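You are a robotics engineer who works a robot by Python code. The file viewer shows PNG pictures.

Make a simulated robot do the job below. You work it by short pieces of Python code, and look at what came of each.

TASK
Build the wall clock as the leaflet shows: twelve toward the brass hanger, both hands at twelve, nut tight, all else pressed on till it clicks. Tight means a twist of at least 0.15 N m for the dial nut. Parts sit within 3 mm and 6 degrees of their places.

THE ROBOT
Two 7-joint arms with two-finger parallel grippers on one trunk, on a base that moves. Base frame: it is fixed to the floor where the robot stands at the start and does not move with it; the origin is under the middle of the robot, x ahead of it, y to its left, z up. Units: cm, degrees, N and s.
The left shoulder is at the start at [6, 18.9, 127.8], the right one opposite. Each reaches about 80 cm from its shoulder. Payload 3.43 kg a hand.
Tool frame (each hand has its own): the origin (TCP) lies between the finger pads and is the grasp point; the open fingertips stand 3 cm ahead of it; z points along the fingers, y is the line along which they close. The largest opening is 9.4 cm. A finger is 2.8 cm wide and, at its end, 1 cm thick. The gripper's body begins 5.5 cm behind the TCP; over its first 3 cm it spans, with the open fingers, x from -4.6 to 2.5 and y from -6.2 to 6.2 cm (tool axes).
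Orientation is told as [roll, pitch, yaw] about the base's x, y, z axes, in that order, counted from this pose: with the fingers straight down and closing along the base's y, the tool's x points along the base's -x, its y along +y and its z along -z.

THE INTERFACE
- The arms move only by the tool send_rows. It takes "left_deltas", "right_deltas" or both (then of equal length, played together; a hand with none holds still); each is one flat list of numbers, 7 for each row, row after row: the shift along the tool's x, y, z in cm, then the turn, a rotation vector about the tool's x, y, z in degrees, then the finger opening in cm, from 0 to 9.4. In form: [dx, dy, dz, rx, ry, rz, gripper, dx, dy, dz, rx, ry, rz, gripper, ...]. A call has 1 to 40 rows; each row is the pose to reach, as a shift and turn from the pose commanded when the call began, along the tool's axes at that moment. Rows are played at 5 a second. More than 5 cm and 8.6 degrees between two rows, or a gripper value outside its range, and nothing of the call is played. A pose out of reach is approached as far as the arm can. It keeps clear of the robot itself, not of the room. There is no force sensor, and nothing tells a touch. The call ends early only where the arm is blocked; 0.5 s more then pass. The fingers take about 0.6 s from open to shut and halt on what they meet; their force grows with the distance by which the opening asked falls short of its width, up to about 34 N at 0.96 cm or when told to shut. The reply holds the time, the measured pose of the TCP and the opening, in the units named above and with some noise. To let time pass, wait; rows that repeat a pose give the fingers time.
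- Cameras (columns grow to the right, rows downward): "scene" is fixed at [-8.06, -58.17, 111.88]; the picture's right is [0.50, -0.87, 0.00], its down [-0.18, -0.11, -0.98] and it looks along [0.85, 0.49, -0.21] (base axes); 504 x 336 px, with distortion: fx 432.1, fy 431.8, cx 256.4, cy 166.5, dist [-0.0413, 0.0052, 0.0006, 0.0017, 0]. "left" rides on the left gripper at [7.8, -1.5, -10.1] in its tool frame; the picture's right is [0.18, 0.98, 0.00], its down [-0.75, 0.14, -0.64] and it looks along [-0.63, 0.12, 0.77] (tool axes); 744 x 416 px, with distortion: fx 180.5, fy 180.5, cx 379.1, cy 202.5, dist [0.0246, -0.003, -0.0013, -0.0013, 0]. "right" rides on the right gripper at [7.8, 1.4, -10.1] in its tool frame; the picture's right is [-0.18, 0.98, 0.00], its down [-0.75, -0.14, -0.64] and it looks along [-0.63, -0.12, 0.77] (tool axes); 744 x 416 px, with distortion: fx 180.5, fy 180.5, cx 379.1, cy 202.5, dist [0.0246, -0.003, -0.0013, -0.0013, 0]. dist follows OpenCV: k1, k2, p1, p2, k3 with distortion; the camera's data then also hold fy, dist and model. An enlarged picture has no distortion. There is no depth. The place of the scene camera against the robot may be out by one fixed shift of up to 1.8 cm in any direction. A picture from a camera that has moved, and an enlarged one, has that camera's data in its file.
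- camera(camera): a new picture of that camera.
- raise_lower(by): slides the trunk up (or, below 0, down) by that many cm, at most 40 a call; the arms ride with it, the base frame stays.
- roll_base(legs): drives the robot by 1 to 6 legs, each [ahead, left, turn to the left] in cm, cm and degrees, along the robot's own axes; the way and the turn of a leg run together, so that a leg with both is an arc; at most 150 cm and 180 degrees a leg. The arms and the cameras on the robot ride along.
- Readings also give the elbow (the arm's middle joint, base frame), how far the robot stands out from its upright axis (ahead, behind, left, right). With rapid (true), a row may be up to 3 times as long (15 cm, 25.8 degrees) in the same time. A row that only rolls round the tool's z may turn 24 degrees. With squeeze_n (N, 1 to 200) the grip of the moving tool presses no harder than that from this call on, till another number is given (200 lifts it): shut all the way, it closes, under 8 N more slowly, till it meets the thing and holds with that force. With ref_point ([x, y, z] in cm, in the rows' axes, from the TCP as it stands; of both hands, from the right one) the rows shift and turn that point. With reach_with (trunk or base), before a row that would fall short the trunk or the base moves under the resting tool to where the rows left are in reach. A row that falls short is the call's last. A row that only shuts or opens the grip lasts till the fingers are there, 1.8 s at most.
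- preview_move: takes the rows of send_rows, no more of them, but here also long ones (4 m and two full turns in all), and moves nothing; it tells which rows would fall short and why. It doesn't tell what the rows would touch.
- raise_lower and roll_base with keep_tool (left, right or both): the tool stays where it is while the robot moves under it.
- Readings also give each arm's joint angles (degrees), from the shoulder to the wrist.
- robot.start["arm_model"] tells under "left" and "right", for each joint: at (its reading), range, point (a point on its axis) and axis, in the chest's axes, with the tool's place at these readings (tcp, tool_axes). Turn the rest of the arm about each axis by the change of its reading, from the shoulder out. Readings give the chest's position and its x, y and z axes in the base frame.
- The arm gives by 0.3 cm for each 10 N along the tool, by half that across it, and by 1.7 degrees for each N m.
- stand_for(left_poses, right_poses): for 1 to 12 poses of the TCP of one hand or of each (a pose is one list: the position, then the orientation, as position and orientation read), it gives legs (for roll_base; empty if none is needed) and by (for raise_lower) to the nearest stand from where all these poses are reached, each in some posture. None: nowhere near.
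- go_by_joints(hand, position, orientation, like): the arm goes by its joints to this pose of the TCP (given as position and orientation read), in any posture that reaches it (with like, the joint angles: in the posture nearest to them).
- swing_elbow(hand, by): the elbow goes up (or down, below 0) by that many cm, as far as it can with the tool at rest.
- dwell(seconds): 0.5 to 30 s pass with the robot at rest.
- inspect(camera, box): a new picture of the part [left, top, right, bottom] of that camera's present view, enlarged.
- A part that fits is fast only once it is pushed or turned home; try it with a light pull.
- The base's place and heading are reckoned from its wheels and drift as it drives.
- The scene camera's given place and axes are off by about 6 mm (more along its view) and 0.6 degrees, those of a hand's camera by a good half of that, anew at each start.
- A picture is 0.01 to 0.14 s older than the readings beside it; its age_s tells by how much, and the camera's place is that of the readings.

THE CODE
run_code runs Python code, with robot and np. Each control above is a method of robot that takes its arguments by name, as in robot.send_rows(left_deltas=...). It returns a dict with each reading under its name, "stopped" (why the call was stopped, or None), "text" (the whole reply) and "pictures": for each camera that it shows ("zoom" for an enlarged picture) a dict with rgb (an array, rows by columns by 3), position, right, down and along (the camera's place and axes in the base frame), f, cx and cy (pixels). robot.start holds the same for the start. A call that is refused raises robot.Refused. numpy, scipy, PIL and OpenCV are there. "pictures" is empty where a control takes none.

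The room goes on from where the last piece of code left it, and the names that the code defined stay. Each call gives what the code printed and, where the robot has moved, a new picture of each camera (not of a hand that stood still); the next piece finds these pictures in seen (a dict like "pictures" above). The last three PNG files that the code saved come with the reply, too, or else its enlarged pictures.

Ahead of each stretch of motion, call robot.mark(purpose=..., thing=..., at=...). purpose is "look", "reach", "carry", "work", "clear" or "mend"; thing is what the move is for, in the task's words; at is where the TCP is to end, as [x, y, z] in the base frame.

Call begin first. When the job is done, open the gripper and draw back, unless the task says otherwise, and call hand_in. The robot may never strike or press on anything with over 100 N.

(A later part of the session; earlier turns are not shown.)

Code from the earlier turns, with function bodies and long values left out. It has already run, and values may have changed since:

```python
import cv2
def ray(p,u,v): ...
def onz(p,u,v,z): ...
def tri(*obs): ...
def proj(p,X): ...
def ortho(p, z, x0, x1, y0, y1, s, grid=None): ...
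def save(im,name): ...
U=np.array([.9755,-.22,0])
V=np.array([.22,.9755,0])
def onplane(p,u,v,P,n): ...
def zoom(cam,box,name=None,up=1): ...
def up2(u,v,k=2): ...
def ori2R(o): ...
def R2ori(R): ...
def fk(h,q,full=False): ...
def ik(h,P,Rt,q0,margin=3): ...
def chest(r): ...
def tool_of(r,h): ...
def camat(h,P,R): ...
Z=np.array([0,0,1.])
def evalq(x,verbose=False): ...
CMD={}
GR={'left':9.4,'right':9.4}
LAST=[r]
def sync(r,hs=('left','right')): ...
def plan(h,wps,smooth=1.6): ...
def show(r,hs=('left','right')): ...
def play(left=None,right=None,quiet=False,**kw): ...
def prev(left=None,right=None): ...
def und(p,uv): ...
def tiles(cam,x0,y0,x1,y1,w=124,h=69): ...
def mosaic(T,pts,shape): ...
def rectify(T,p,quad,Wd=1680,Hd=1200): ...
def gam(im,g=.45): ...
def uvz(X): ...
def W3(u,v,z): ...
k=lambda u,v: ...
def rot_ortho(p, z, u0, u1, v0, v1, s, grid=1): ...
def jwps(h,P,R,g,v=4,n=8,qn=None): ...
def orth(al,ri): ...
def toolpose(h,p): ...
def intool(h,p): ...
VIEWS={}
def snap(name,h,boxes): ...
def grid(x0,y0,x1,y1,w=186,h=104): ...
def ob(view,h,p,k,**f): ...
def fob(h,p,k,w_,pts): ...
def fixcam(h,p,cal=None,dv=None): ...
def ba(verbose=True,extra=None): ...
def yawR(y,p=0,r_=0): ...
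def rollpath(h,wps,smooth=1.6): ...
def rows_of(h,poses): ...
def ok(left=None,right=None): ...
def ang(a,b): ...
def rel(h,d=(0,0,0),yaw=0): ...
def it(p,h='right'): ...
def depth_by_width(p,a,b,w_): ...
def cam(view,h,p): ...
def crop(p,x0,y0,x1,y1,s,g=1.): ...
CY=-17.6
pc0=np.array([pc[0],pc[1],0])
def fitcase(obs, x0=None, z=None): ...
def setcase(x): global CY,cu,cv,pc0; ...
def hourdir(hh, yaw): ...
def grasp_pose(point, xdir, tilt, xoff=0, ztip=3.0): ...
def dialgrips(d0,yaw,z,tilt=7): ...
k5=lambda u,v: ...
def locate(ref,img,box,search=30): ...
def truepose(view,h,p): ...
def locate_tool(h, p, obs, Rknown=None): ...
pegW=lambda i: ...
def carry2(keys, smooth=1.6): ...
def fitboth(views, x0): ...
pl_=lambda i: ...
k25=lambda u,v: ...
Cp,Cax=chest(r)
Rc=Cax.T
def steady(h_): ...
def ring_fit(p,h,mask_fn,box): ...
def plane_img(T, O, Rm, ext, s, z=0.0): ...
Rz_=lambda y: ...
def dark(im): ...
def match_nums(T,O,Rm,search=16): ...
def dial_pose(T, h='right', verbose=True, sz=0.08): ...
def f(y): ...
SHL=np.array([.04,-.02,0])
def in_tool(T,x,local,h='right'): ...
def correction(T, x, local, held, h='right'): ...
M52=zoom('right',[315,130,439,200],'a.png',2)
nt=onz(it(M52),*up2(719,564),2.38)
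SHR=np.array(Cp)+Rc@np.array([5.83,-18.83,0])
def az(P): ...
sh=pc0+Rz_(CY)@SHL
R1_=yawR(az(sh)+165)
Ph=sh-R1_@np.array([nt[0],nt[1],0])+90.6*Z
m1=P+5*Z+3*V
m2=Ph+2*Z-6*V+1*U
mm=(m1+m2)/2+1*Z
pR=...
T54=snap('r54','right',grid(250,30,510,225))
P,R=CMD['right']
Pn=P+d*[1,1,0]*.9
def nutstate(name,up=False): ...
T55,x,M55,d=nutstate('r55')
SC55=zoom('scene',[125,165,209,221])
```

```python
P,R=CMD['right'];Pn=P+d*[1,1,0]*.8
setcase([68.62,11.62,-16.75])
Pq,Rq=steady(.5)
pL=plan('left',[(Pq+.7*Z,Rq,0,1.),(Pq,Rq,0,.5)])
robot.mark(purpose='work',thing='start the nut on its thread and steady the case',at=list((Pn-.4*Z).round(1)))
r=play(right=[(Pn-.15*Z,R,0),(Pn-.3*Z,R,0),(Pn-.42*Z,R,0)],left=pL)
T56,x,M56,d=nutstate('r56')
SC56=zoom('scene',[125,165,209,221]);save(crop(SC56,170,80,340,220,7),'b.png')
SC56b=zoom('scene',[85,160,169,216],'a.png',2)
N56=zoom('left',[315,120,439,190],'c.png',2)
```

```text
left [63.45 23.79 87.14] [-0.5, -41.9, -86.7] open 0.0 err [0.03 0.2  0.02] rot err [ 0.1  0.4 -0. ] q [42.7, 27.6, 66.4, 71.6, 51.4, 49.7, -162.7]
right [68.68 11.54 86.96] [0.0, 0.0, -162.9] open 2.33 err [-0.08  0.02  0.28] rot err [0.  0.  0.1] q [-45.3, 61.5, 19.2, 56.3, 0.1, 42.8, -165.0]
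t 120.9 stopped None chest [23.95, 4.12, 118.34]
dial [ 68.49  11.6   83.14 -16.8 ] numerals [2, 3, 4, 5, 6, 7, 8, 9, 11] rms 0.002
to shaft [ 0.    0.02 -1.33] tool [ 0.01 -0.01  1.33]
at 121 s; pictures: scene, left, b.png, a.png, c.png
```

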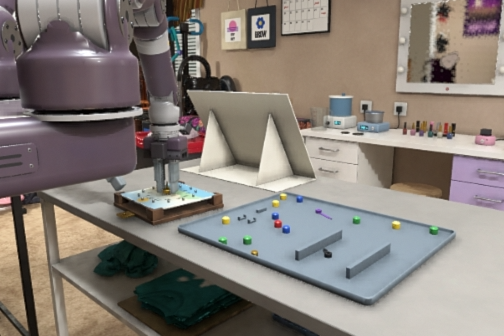

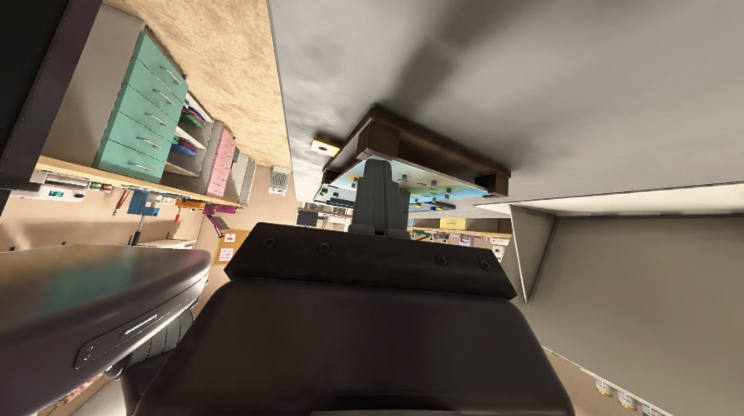

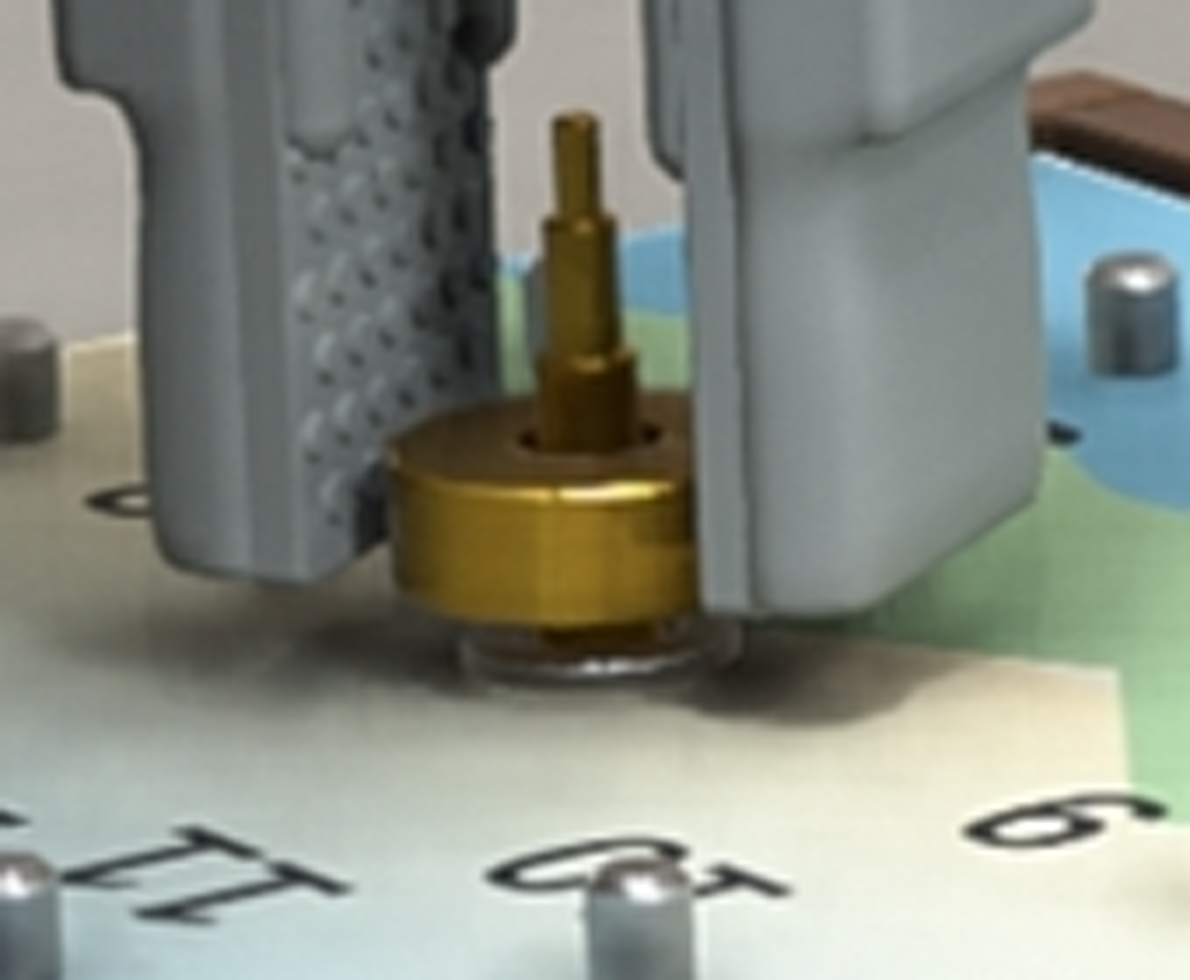

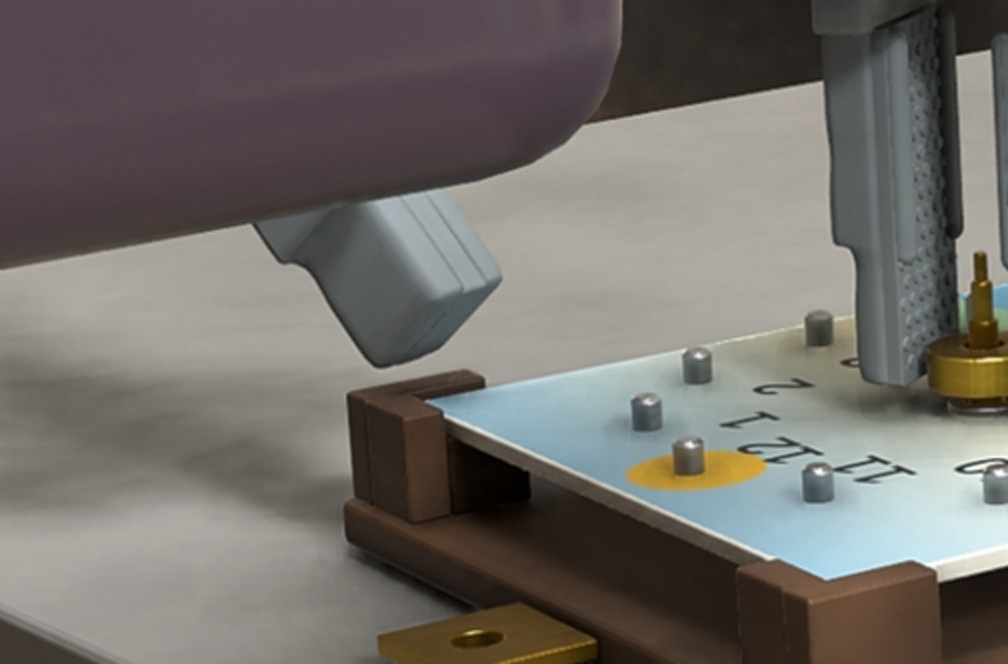

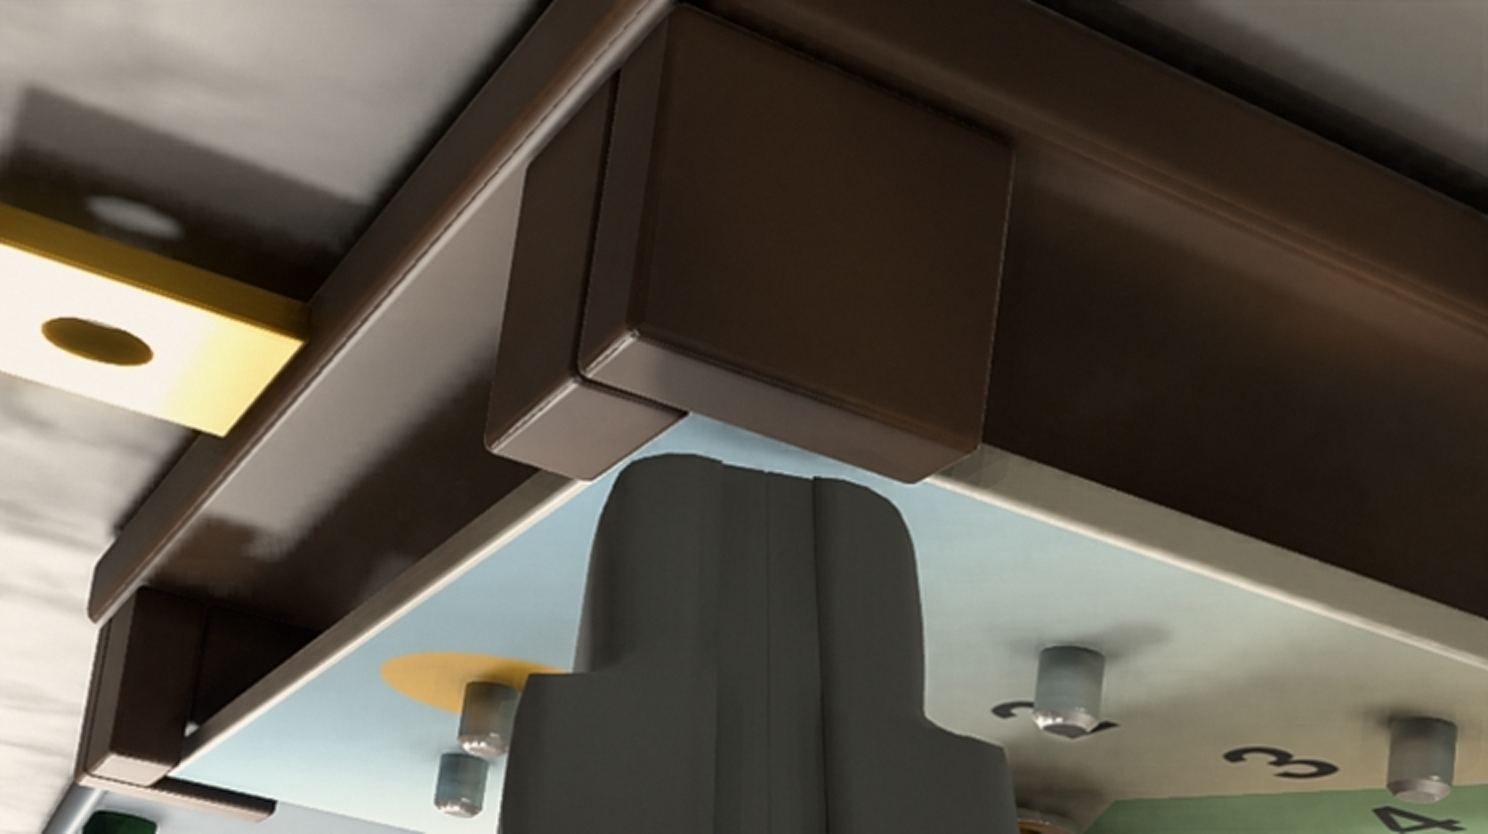

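```python
Pq,Rq=steady(-.3)
r=play(left=plan('left',[(Pq,Rq,0,.35)]))
def spin(total,dz=0.,g=0,step=16.,pivot=None,g0=None):
    # clockwise from above = positive about the tool's z
    P,R=CMD['right'];pv=np.array([nt[0],nt[1],0]) if pivot is None else pivot;C=P+R@pv
    n=int(np.ceil(abs(total)/step))+1;w=np.ones(n);w[0]=w[-1]=.5;s=np.cumsum(w)/w.sum()
    return [(C-R@Rz_(total*t)@pv+dz*t*Z,R@Rz_(total*t),g) for t in s]
pR=spin(165)
print(robot.preview_move(right_deltas=rows_of('right',spin(330)))['text'])
robot.mark(purpose='work',thing='screw the nut down',at=list(CMD['right'][0].round(1)))
try: r=play(right=pR,squeeze_n=12)
except robot.Refused as e:
    print('refused',e);r=play(right=spin(165,step=8.4),squeeze_n=12)
T57,x,M57,d=nutstate('r57');save(crop(M57,200,100,520,400,3),'a.png')
SC57=zoom('scene',[125,165,209,221]);save(crop(SC57,170,80,340,220,6),'b.png')
```

```text
left [63.55 23.71 86.66] [-0.3, -42.1, -86.8] open 0.0 err [0.13 0.12 0.34] rot err [-0.1  0.2 -0. ] q [42.7, 28.8, 66.4, 70.7, 51.6, 49.7, -163.0]
t 121.9 stopped None chest [23.9, 4.05, 118.26]
every row is in reach
right [68.47 11.39 86.92] [0.0, 0.0, 32.4] open 2.33 err [-0.05 -0.03  0.24] rot err [0.  0.  0.4] q [-45.4, 61.1, 19.8, 56.7, -0.1, 42.3, -0.1]
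t 124.7 stopped None chest [23.9, 4.05, 118.25]
dial [ 68.67  11.65  83.16 -16.91] numerals [1, 2, 5, 7, 8, 9, 10, 11, 12] rms 0.004
to shaft [ 0.05  0.03 -1.26] tool [-0.06 -0.    1.26]
at 125 s; pictures: scene, right, left, a.png, b.png
```

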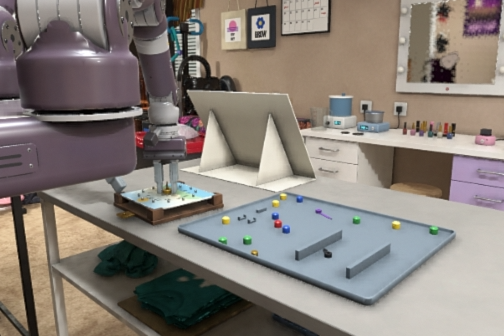

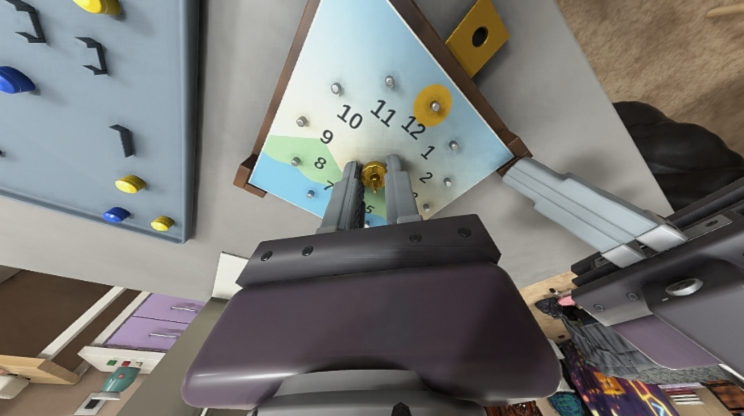

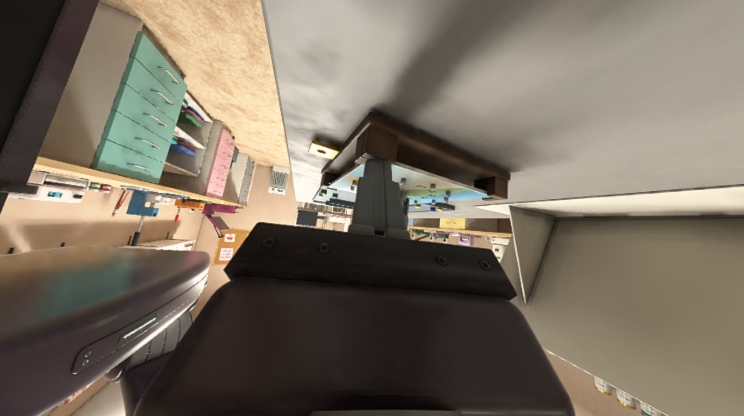

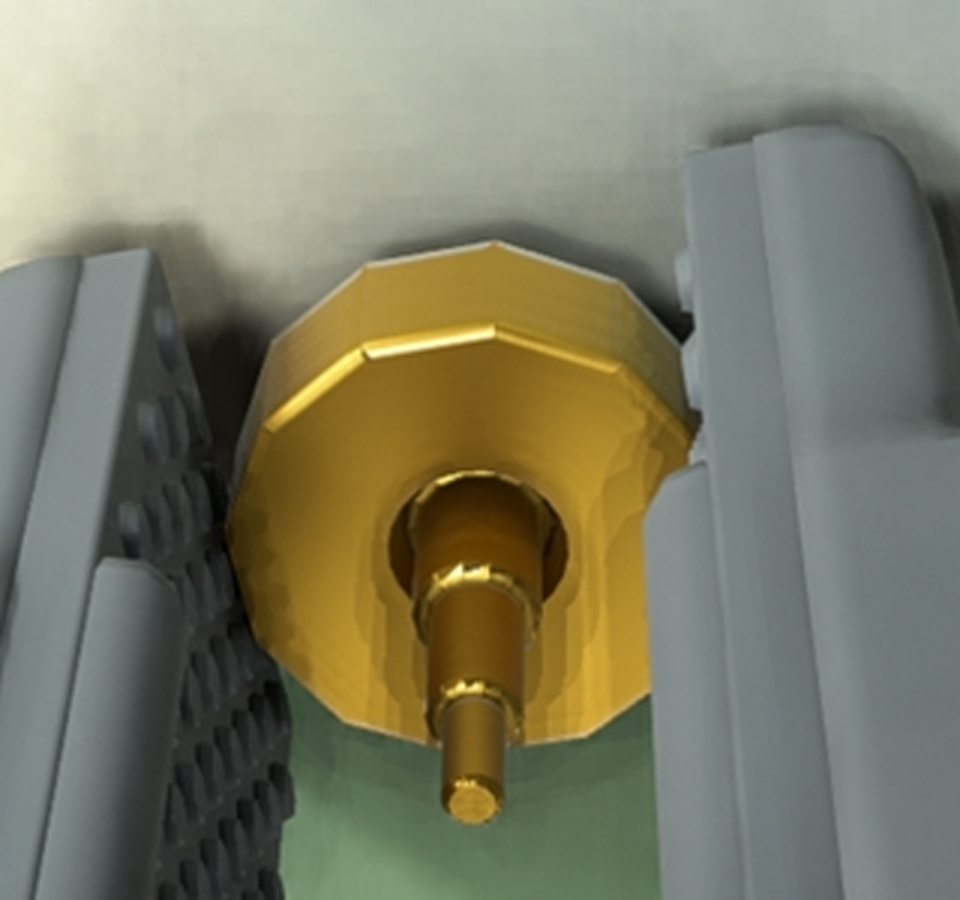

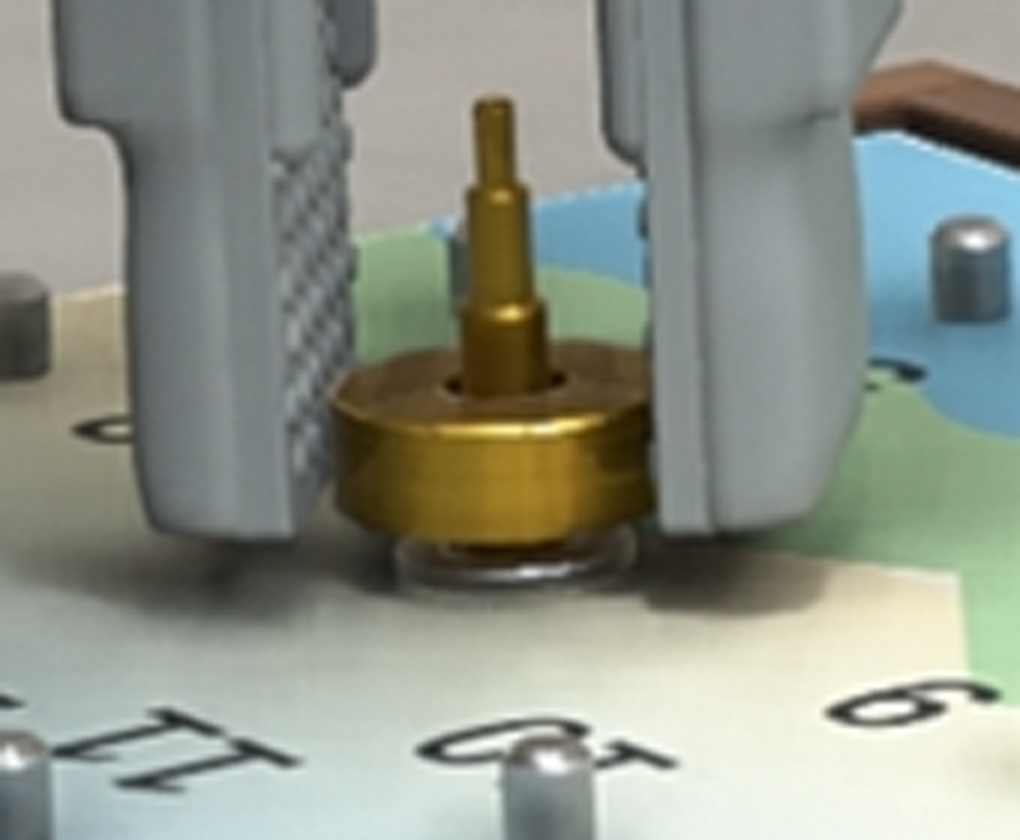

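```python
import inspect as _i
print(CMD['right'][0], R2ori(CMD['right'][1]), GR)
print(CMD['left'][0], R2ori(CMD['left'][1]))
r=robot.camera(camera='right'); print(r['text'])
```

```text
[68.52431653 11.41757464 86.68      ] [ 0.          0.         32.02703904] {'left': 0.0, 'right': 0, 'dial': 0}
[63.42123991 23.58607443 86.31621733] [-6.36110936e-15 -4.20000000e+01 -8.70000000e+01]
taken
at 125 s; pictures: none, as the robot has not moved
```

```python
T,x,M,d=nutstate('n_a')
save(M['rgb'],'a.png')
zoom('scene',[108,160,228,240],'b.png')
r=robot.camera(camera='right'); save(r['pictures']['right']['rgb'],'c.png')
print(LAST[0]['text'])
```

```text
dial [ 68.67  11.65  83.16 -16.91] numerals [1, 2, 5, 7, 8, 9, 10, 11, 12] rms 0.004
to shaft [ 0.05  0.03 -1.26] tool [-0.06 -0.    1.26]
time: 124.7
left_position: [63.54, 23.71, 86.66]
left_orientation: [-0.3, -42.2, -86.7]
left_opening: 0.0
left_joint angles: [42.8, 28.7, 66.4, 70.6, 51.7, 49.8, -163.1]
left_elbow: [53.76, 32.59, 127.65]
right_position: [68.47, 11.39, 86.92]
right_orientation: [0.0, 0.0, 32.4]
right_opening: 2.33
right_joint angles: [-45.4, 61.1, 19.8, 56.7, -0.1, 42.3, -0.1]
right_elbow: [50.62, 0.17, 125.07]
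right joints allow a turn about the tool's z of: [170.0, -170.0]
trunk travel left (down, up): [-75.5, 23.5]
robot x, y, heading: [23.73, 4.12, -13.4]
stands out: [47.3, 26.3, 46.7, 28.0]
chest position: [23.9, 4.05, 118.25]
chest axes: [[0.9733, -0.2295, -0.0008], [0.2295, 0.9733, -0.0013], [0.0011, 0.0011, 1.0]]
at 125 s; pictures: a.png, b.png, c.png
```

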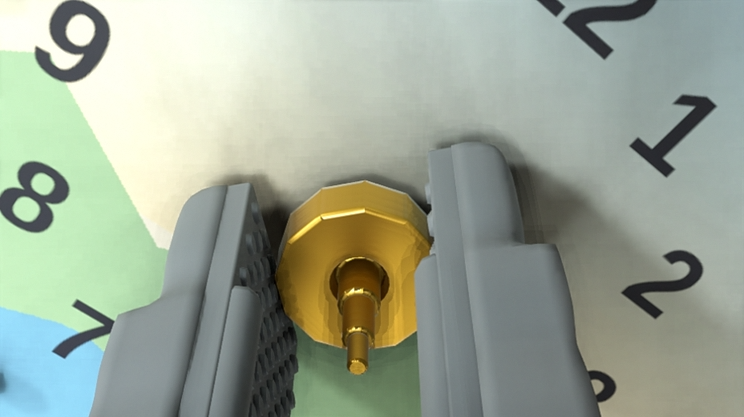

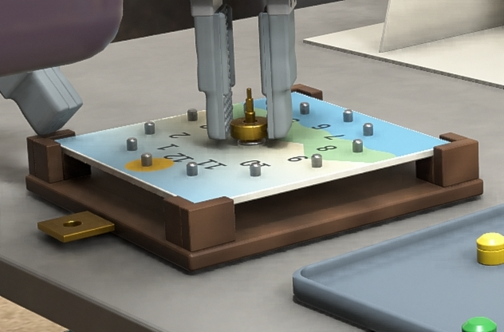

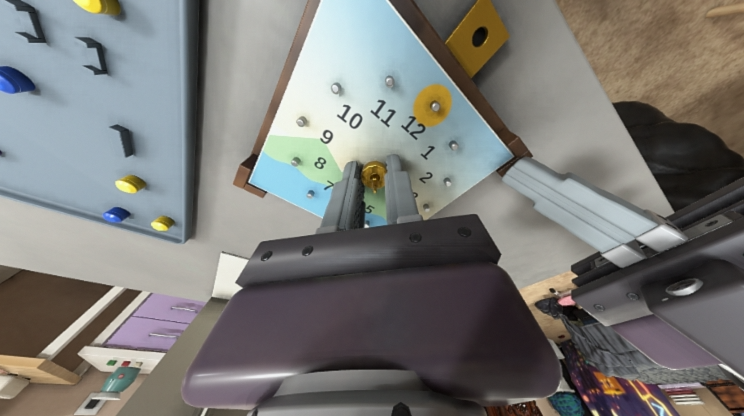

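```python
robot.mark(purpose='work',thing='dial nut',at=[68.5,11.4,86.85])
rows=spin(165,dz=-.04)
print(ok(right=rows))
r=play(right=rows,squeeze_n=12)
T,x,M,d=nutstate('n_b'); save(M['rgb'],'a.png'); zoom('scene',[125,165,209,221],'b.png')
print(r['right_joint angles'])
```

```text
True
right [68.66 11.62 86.83] [-0.2, 0.1, -132.7] open 2.33 err [-0.07  0.04  0.19] rot err [0.2 0.1 0.3] q [-45.3, 61.9, 19.4, 55.7, 0.4, 42.9, 164.5]
t 127.6 stopped None chest [23.89, 4.05, 118.25]
dial [ 68.58  11.54  83.23 -16.87] numerals [1, 2, 3, 4, 5, 6, 7, 8, 10] rms 0.002
to shaft [-0.03  0.04 -1.19] tool [ 0.01 -0.04  1.19]
[-45.3, 61.9, 19.4, 55.7, 0.4, 42.9, 164.5]
at 128 s; pictures: scene, right, a.png, b.png
```

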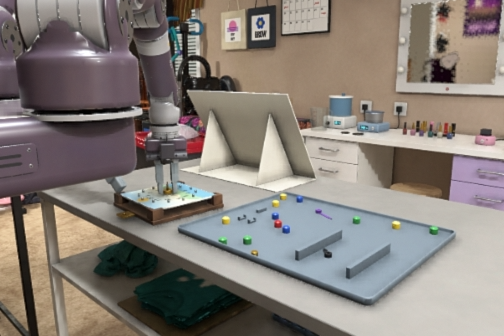

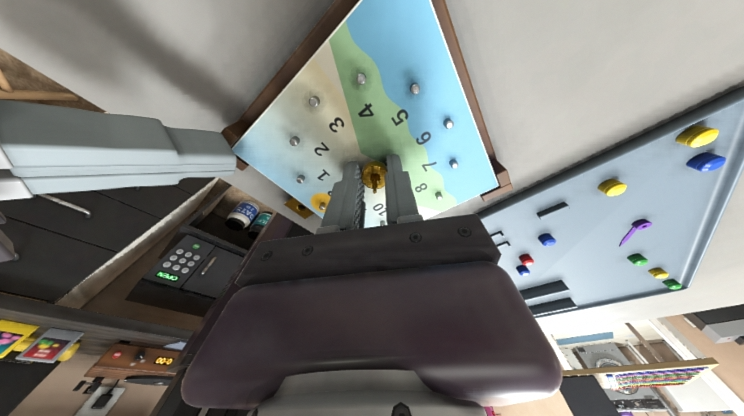

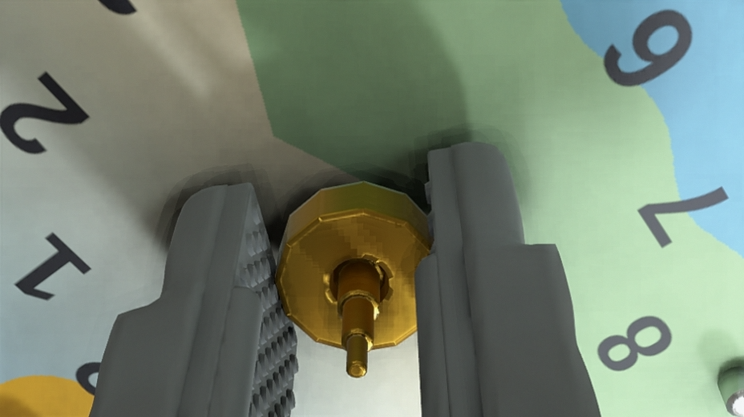

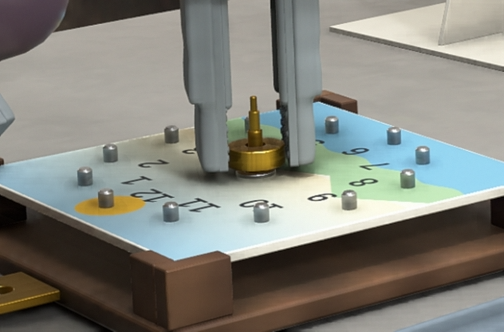

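```python
NC=np.array([68.64,11.52])
def regrip(z,yaw_to=197.,gopen=3.4,step=22.):
    P,R=CMD['right'];y0=R2ori(R)[2];tot=(yaw_to-y0)%360
    n=int(np.ceil(tot/step))+1;w=np.ones(n);w[0]=w[-1]=.5;s=np.cumsum(w)/w.sum()
    P2=np.r_[NC,z]
    rows=[(P,R,gopen)]+[(P+(P2-P)*t,R@Rz_(-tot*t),gopen) for t in s]
    return rows
rows=regrip(86.62)
robot.mark(purpose='reach',thing='dial nut',at=[68.64,11.52,86.62])
print(ok(right=rows))
r=play(right=rows)
M=zoom('right',[315,130,439,200],'a.png'); zoom('scene',[125,165,209,221],'b.png')
T=snap('n_c','right',grid(230,10,530,225));x=dial_pose(T,sz=.3);d=correction(T,x,SHL,np.array([0,0,3.]));print(d.round(2),(CMD['right'][1].T@d).round(2))
```

```text
True
right [68.63 11.43 86.73] [0.1, -0.2, -162.9] open 3.41 err [-0.01 -0.09  0.11] rot err [-0.2  0.2  0.1] q [-45.4, 61.4, 20.1, 55.8, -0.1, 42.7, -164.9]
t 131.6 stopped None chest [23.92, 4.04, 118.24]
dial [ 68.4   11.56  83.17 -16.73] numerals [2, 3, 4, 5, 6, 7, 8, 11] rms 0.002
[ 0.08  0.1  -0.44] [ 0.11 -0.07  0.44]
at 132 s; pictures: scene, right, a.png, b.png
```

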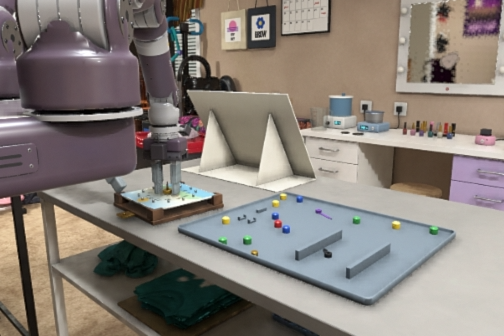

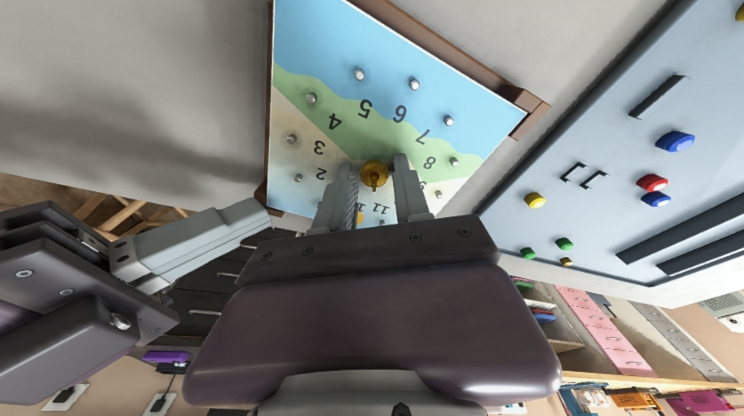

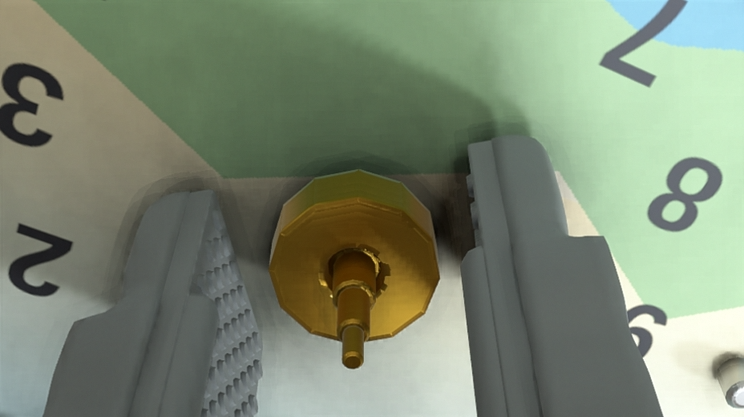

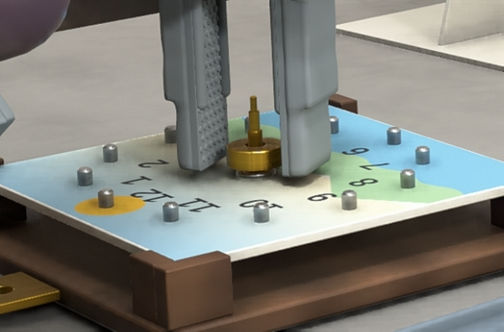

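```python
P,R=CMD['right']
robot.mark(purpose='work',thing='dial nut',at=[68.68,11.58,86.5])
P=P+np.array([.04,.06,0])
play(right=[(P,R,0)]*5,squeeze_n=12,quiet=False)
rows=spin(330,dz=-.14,pivot=np.array([.04,0,0]),step=18)
print(ok(right=rows))
r=play(right=rows)
M=zoom('right',[315,130,439,200],'a.png'); zoom('scene',[125,165,209,221],'b.png')
T=snap('n_d','right',grid(230,10,530,225));x=dial_pose(T,sz=.3);d=correction(T,x,SHL,np.array([0,0,3.]));print(d.round(2),(CMD['right'][1].T@d).round(2))
```

```text
right [68.46 11.38 86.65] [0.1, -0.1, -162.8] open 2.25 err [-0.22 -0.2   0.03] rot err [-0.1  0.1  0.2] q [-45.5, 61.4, 20.2, 55.8, -0.1, 42.5, -165.0]
t 133.6 stopped None chest [23.92, 4.04, 118.24]
True
right [68.62 11.53 86.5 ] [-0.2, -0.1, -133.0] open 2.23 err [-0.07 -0.03  0.02] rot err [ 0.1  0.2 -0. ] q [-45.4, 62.0, 20.0, 55.1, 0.3, 43.0, 164.9]
t 138.0 stopped None chest [23.9, 4.04, 118.25]
dial [ 68.58  11.5   83.14 -16.78] numerals [1, 2, 3, 4, 5, 6, 7, 8, 10] rms 0.004
[ 0.03  0.06 -0.25] [ 0.06 -0.02  0.25]
at 138 s; pictures: scene, right, a.png, b.png
```

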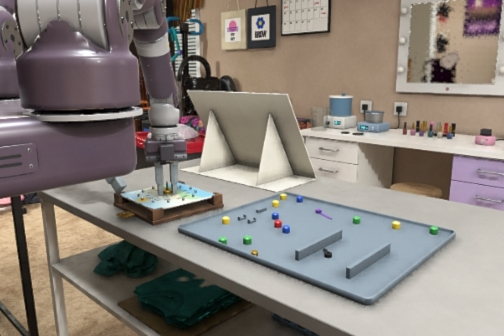

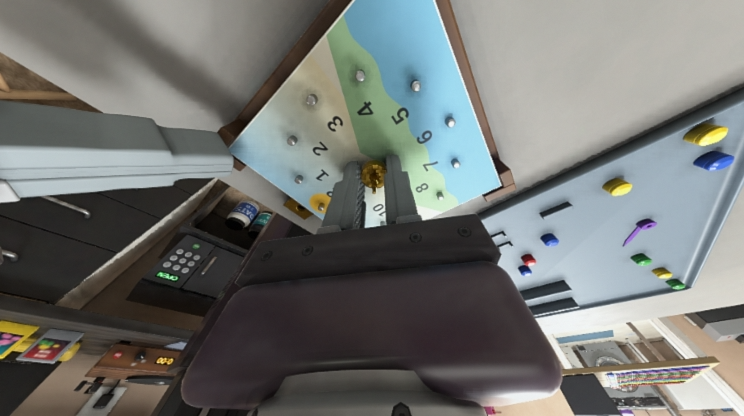

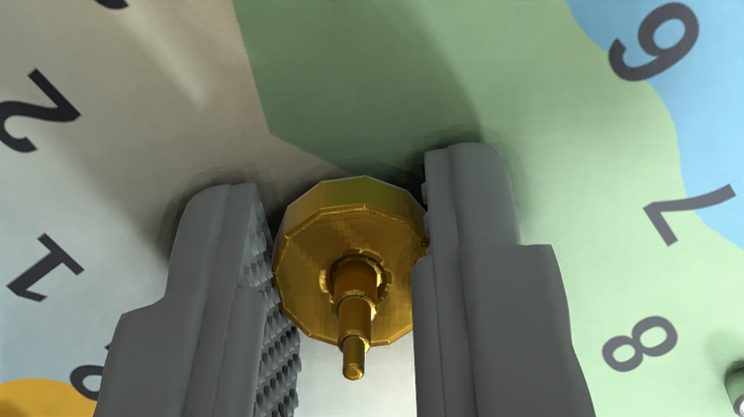

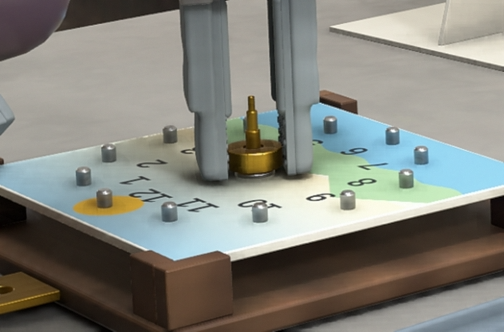

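```python
NC=np.array([68.62,11.52])
rows=regrip(86.52)
robot.mark(purpose='reach',thing='dial nut',at=[68.62,11.52,86.52])
r=play(right=rows)
M0=zoom('right',[315,130,439,200],'c.png')
P,R=CMD['right']
robot.mark(purpose='work',thing='dial nut',at=[68.62,11.52,86.45])
play(right=[(P,R,0)]*5,squeeze_n=13,quiet=False)
M1=zoom('right',[315,130,439,200])
rows=spin(180,dz=-.07,pivot=np.array([.04,0,0]),step=18)
r=play(right=rows)
M=zoom('right',[315,130,439,200]); save(np.vstack([M1['rgb'],M['rgb']]),'a.png'); zoom('scene',[125,165,209,221],'b.png')
T=snap('n_e','right',grid(230,10,530,225));x=dial_pose(T,sz=.3);d=correction(T,x,SHL,np.array([0,0,3.]));print(d.round(2),(CMD['right'][1].T@d).round(2))
```

```text
right [68.49 11.46 86.58] [0.2, -0.1, -162.7] open 3.45 err [-0.13 -0.06  0.06] rot err [-0.2  0.   0.3] q [-45.5, 61.5, 20.4, 55.2, -0.2, 42.9, -164.9]
t 142.1 stopped None chest [23.92, 4.04, 118.24]
right [68.49 11.47 86.61] [0.3, -0.3, -162.7] open 2.25 err [-0.13 -0.05  0.09] rot err [-0.4  0.2  0.3] q [-45.5, 61.6, 20.3, 55.1, -0.2, 43.3, -164.9]
t 143.8 stopped None chest [23.92, 4.04, 118.24]
right [68.66 11.53 86.58] [-0.1, -0.2, 16.9] open 2.18 err [-0.04 -0.01  0.13] rot err [-0.  -0.2 -0.1] q [-45.4, 61.5, 20.6, 55.1, -0.1, 42.6, 15.4]
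t 146.4 stopped None chest [23.91, 4.05, 118.25]
dial [ 68.61  11.54  83.07 -16.86] numerals [1, 2, 3, 5, 8, 9, 10, 11, 12] rms 0.003
[-0.06  0.03 -0.37] [0.05 0.04 0.37]
at 146 s; pictures: scene, right, c.png, a.png, b.png
```

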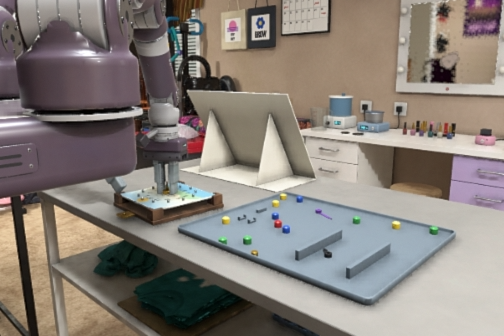

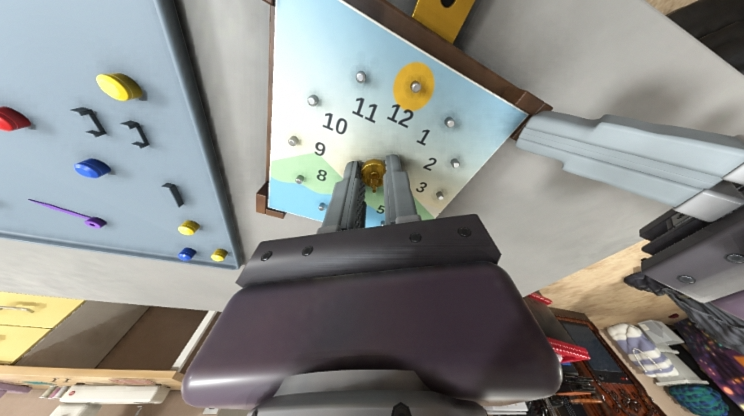

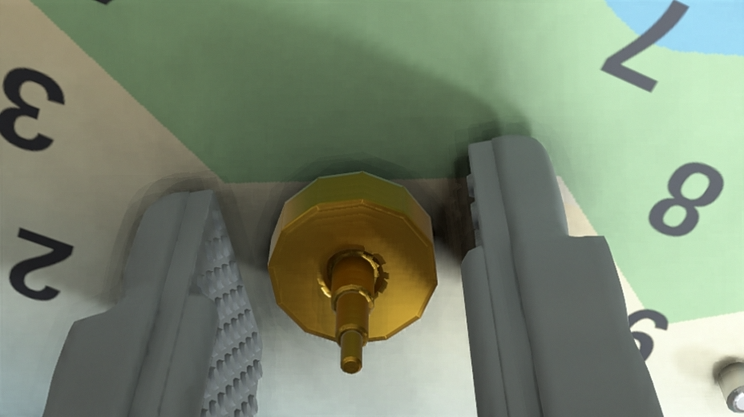

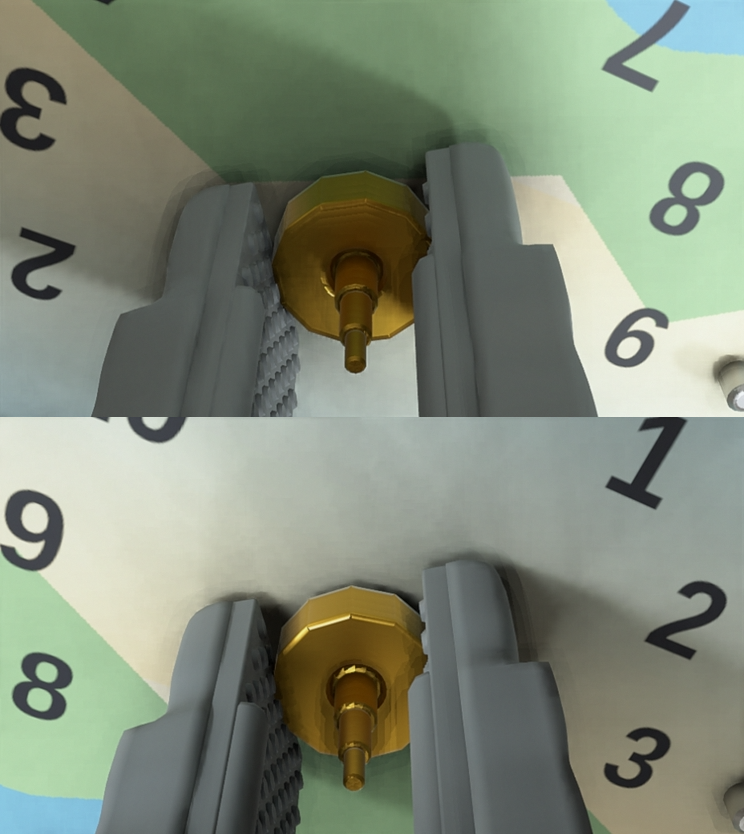

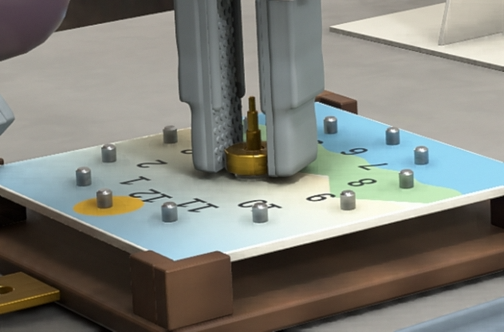

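```python
def nutview(T,h='right',s=110,half=2.2,ctr=(0,0,2.2)):
    # re-project tiles to a virtual camera fixed in the tool frame, looking at ctr
    out=None;best=None
    c0=it(T[0],h);pos=c0['position'];al=np.array(ctr)-pos;dist=np.linalg.norm(al);al/=dist
    dn=np.array([0,0,-1.])-al*(al@np.array([0,0,-1.]));dn/=np.linalg.norm(dn);rt=np.cross(dn,al)
    n=int(2*half*s);uu,vv=np.meshgrid((np.arange(n)-n/2)/s,(np.arange(n)-n/2)/s)
    X=np.array(ctr)+uu[...,None]*rt+vv[...,None]*dn
    out=np.zeros((n,n,3),np.uint8);sc=np.full((n,n),-1e9)
    for t in T:
        c=it(t,h);D=X-c['position'];z=D@c['along'];px=c['f']*(D@c['right'])/z+c['cx'];py=c['f']*(D@c['down'])/z+c['cy']
        H,W=t['rgb'].shape[:2];m=np.minimum(np.minimum(px,W-1-px),np.minimum(py,H-1-py))
        im=cv2.remap(t['rgb'],px.astype(np.float32),py.astype(np.float32),cv2.INTER_CUBIC)
        k=(m>sc)&(m>0);out[k]=im[k];sc[k]=m[k]
    return out,dict(position=pos,right=rt,down=dn,along=al,f=dist*s,cx=n/2,cy=n/2)
ims=[nutview(VIEWS[k]['T'])[0] for k in['n_a','n_b','n_c','n_d','n_e']]+[nutview([M1])[0]]
save(np.vstack([np.hstack(ims[:3]),np.hstack(ims[3:])]),'a.png')
```

```text
at 146 s; pictures: a.png
```

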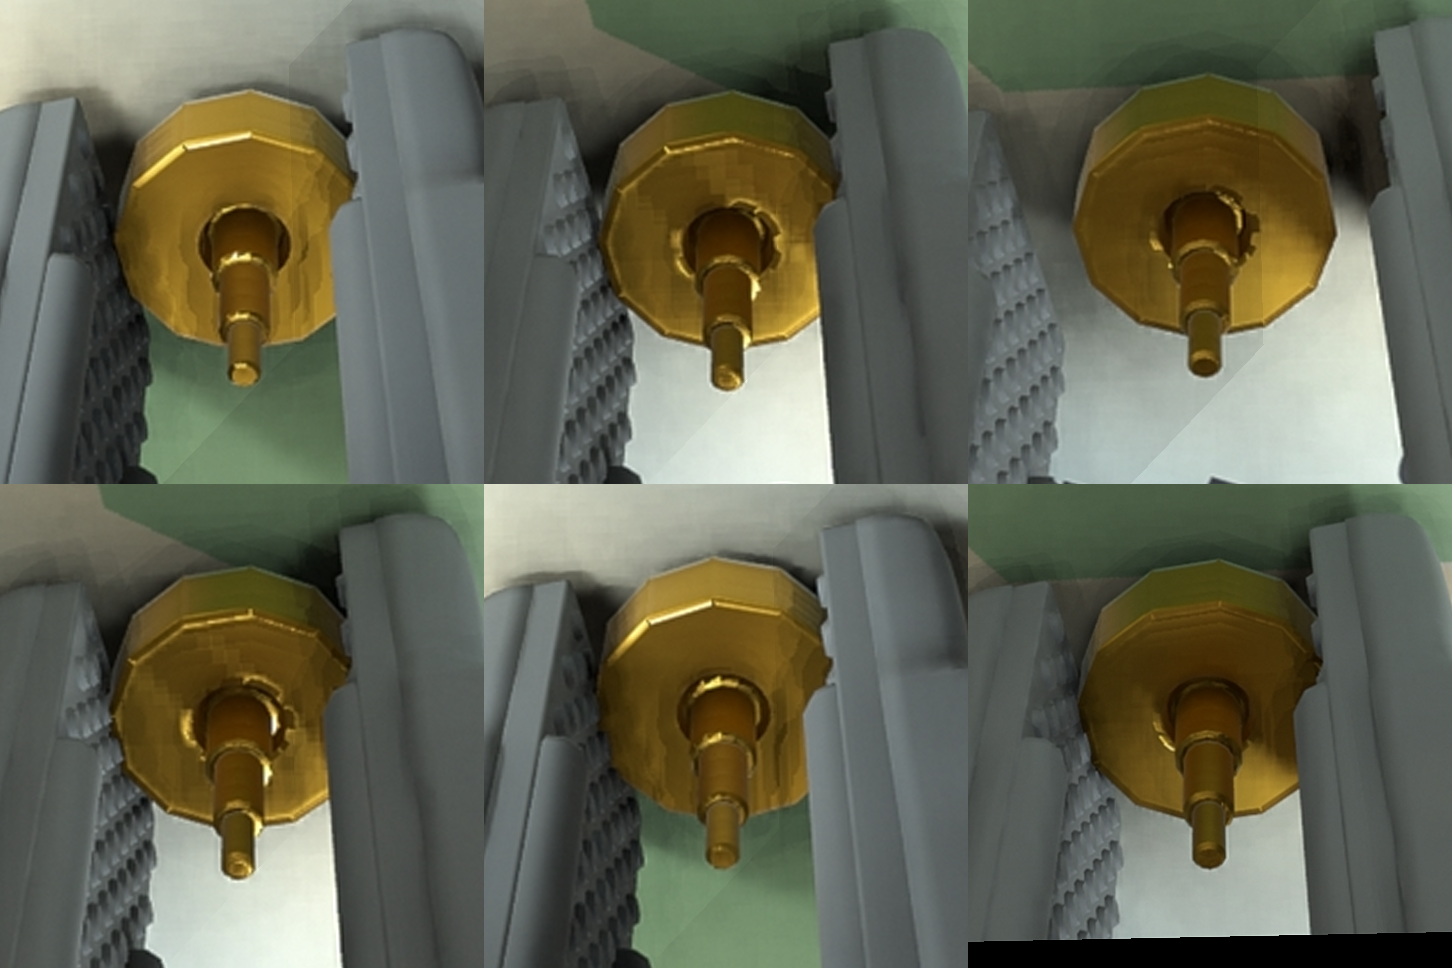

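```python
robot.mark(purpose='work',thing='dial nut',at=[68.66,11.53,86.5])
rows=spin(45,dz=0,pivot=np.array([.04,0,0]),step=15)
r=play(right=rows)
M2=zoom('right',[315,130,439,200])
save(np.hstack([nutview([M])[0],nutview([M2])[0]]),'a.png')
T=snap('n_f','right',grid(230,10,530,225));x=dial_pose(T,sz=.3);d=correction(T,x,SHL,np.array([0,0,3.]));print(d.round(2),(CMD['right'][1].T@d).round(2))
print(r['text'])
```

```text
right [68.74 11.55 86.49] [0.0, -0.1, -27.9] open 2.18 err [0.05 0.04 0.04] rot err [-0.  -0.1  0.1] q [-45.4, 61.6, 20.5, 54.9, -0.2, 42.9, 60.2]
t 147.5 stopped None chest [23.89, 4.03, 118.24]
dial [ 68.62  11.61  83.22 -16.71] numerals [1, 2, 3, 4, 9, 10, 11, 12] rms 0.002
[-0.06  0.07 -0.36] [0.09 0.04 0.36]
time: 147.5
left_position: [63.54, 23.72, 86.66]
left_orientation: [-0.3, -42.1, -86.8]
left_opening: 0.0
left_joint angles: [42.8, 28.7, 66.4, 70.7, 51.7, 49.8, -163.1]
left_elbow: [53.76, 32.59, 127.65]
right_position: [68.74, 11.55, 86.49]
right_orientation: [0.0, -0.1, -27.9]
right_opening: 2.18
right_joint angles: [-45.4, 61.6, 20.5, 54.9, -0.2, 42.9, 60.2]
right_elbow: [50.91, 0.17, 124.66]
right joints allow a turn about the tool's z of: [110.0, -230.0]
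trunk travel left (down, up): [-75.5, 23.5]
robot x, y, heading: [23.73, 4.12, -13.4]
stands out: [47.4, 26.3, 46.7, 28.0]
chest position: [23.89, 4.03, 118.24]
chest axes: [[0.9733, -0.2295, -0.0008], [0.2295, 0.9733, -0.0011], [0.001, 0.0009, 1.0]]
at 147 s; pictures: scene, right, a.png
```

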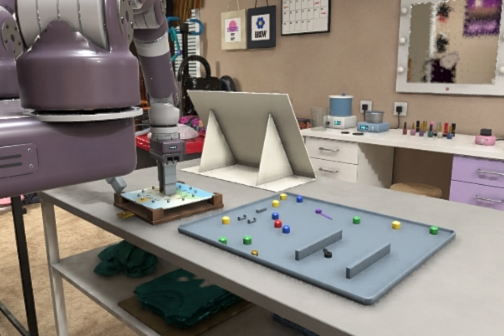

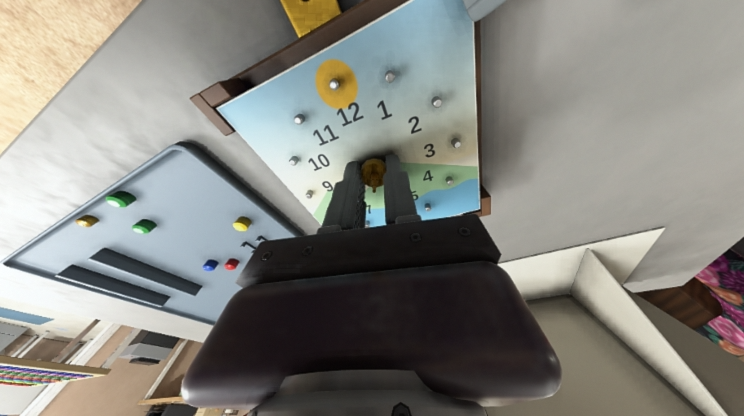

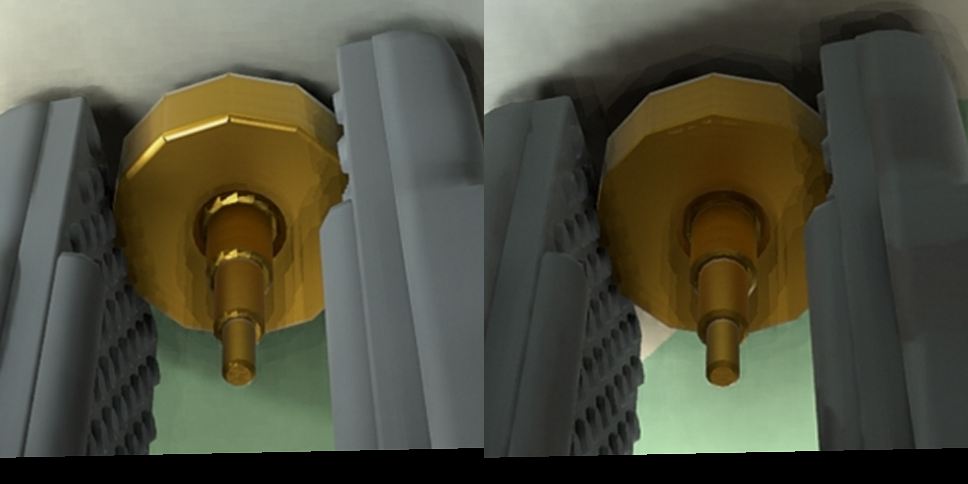

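```python
robot.mark(purpose='work',thing='dial nut',at=[68.66,11.53,86.45])
rows=spin(105,dz=-.03,pivot=np.array([.06,0,0]),step=15)
r=play(right=rows)
M3=zoom('right',[315,130,439,200])
save(np.hstack([nutview([M2])[0],nutview([M3])[0]]),'a.png')
T=snap('n_g','right',grid(230,10,530,225));x=dial_pose(T,sz=.3);d=correction(T,x,SHL,np.array([0,0,3.]));print(d.round(2),(CMD['right'][1].T@d).round(2))
zoom('scene',[125,165,209,221],'b.png')
```

```text
right [68.61 11.56 86.55] [0.1, -0.2, -132.9] open 2.18 err [0.01 0.06 0.13] rot err [-0.2  0.1  0.1] q [-45.5, 61.6, 20.6, 55.0, 0.0, 43.0, 165.1]
t 149.4 stopped None chest [23.89, 4.0, 118.25]
dial [ 68.5   11.5   83.22 -16.95] numerals [1, 2, 3, 4, 5, 6, 7, 8, 10] rms 0.004
[ 0.02  0.06 -0.33] [ 0.06 -0.02  0.33]
at 149 s; pictures: scene, right, a.png, b.png
```

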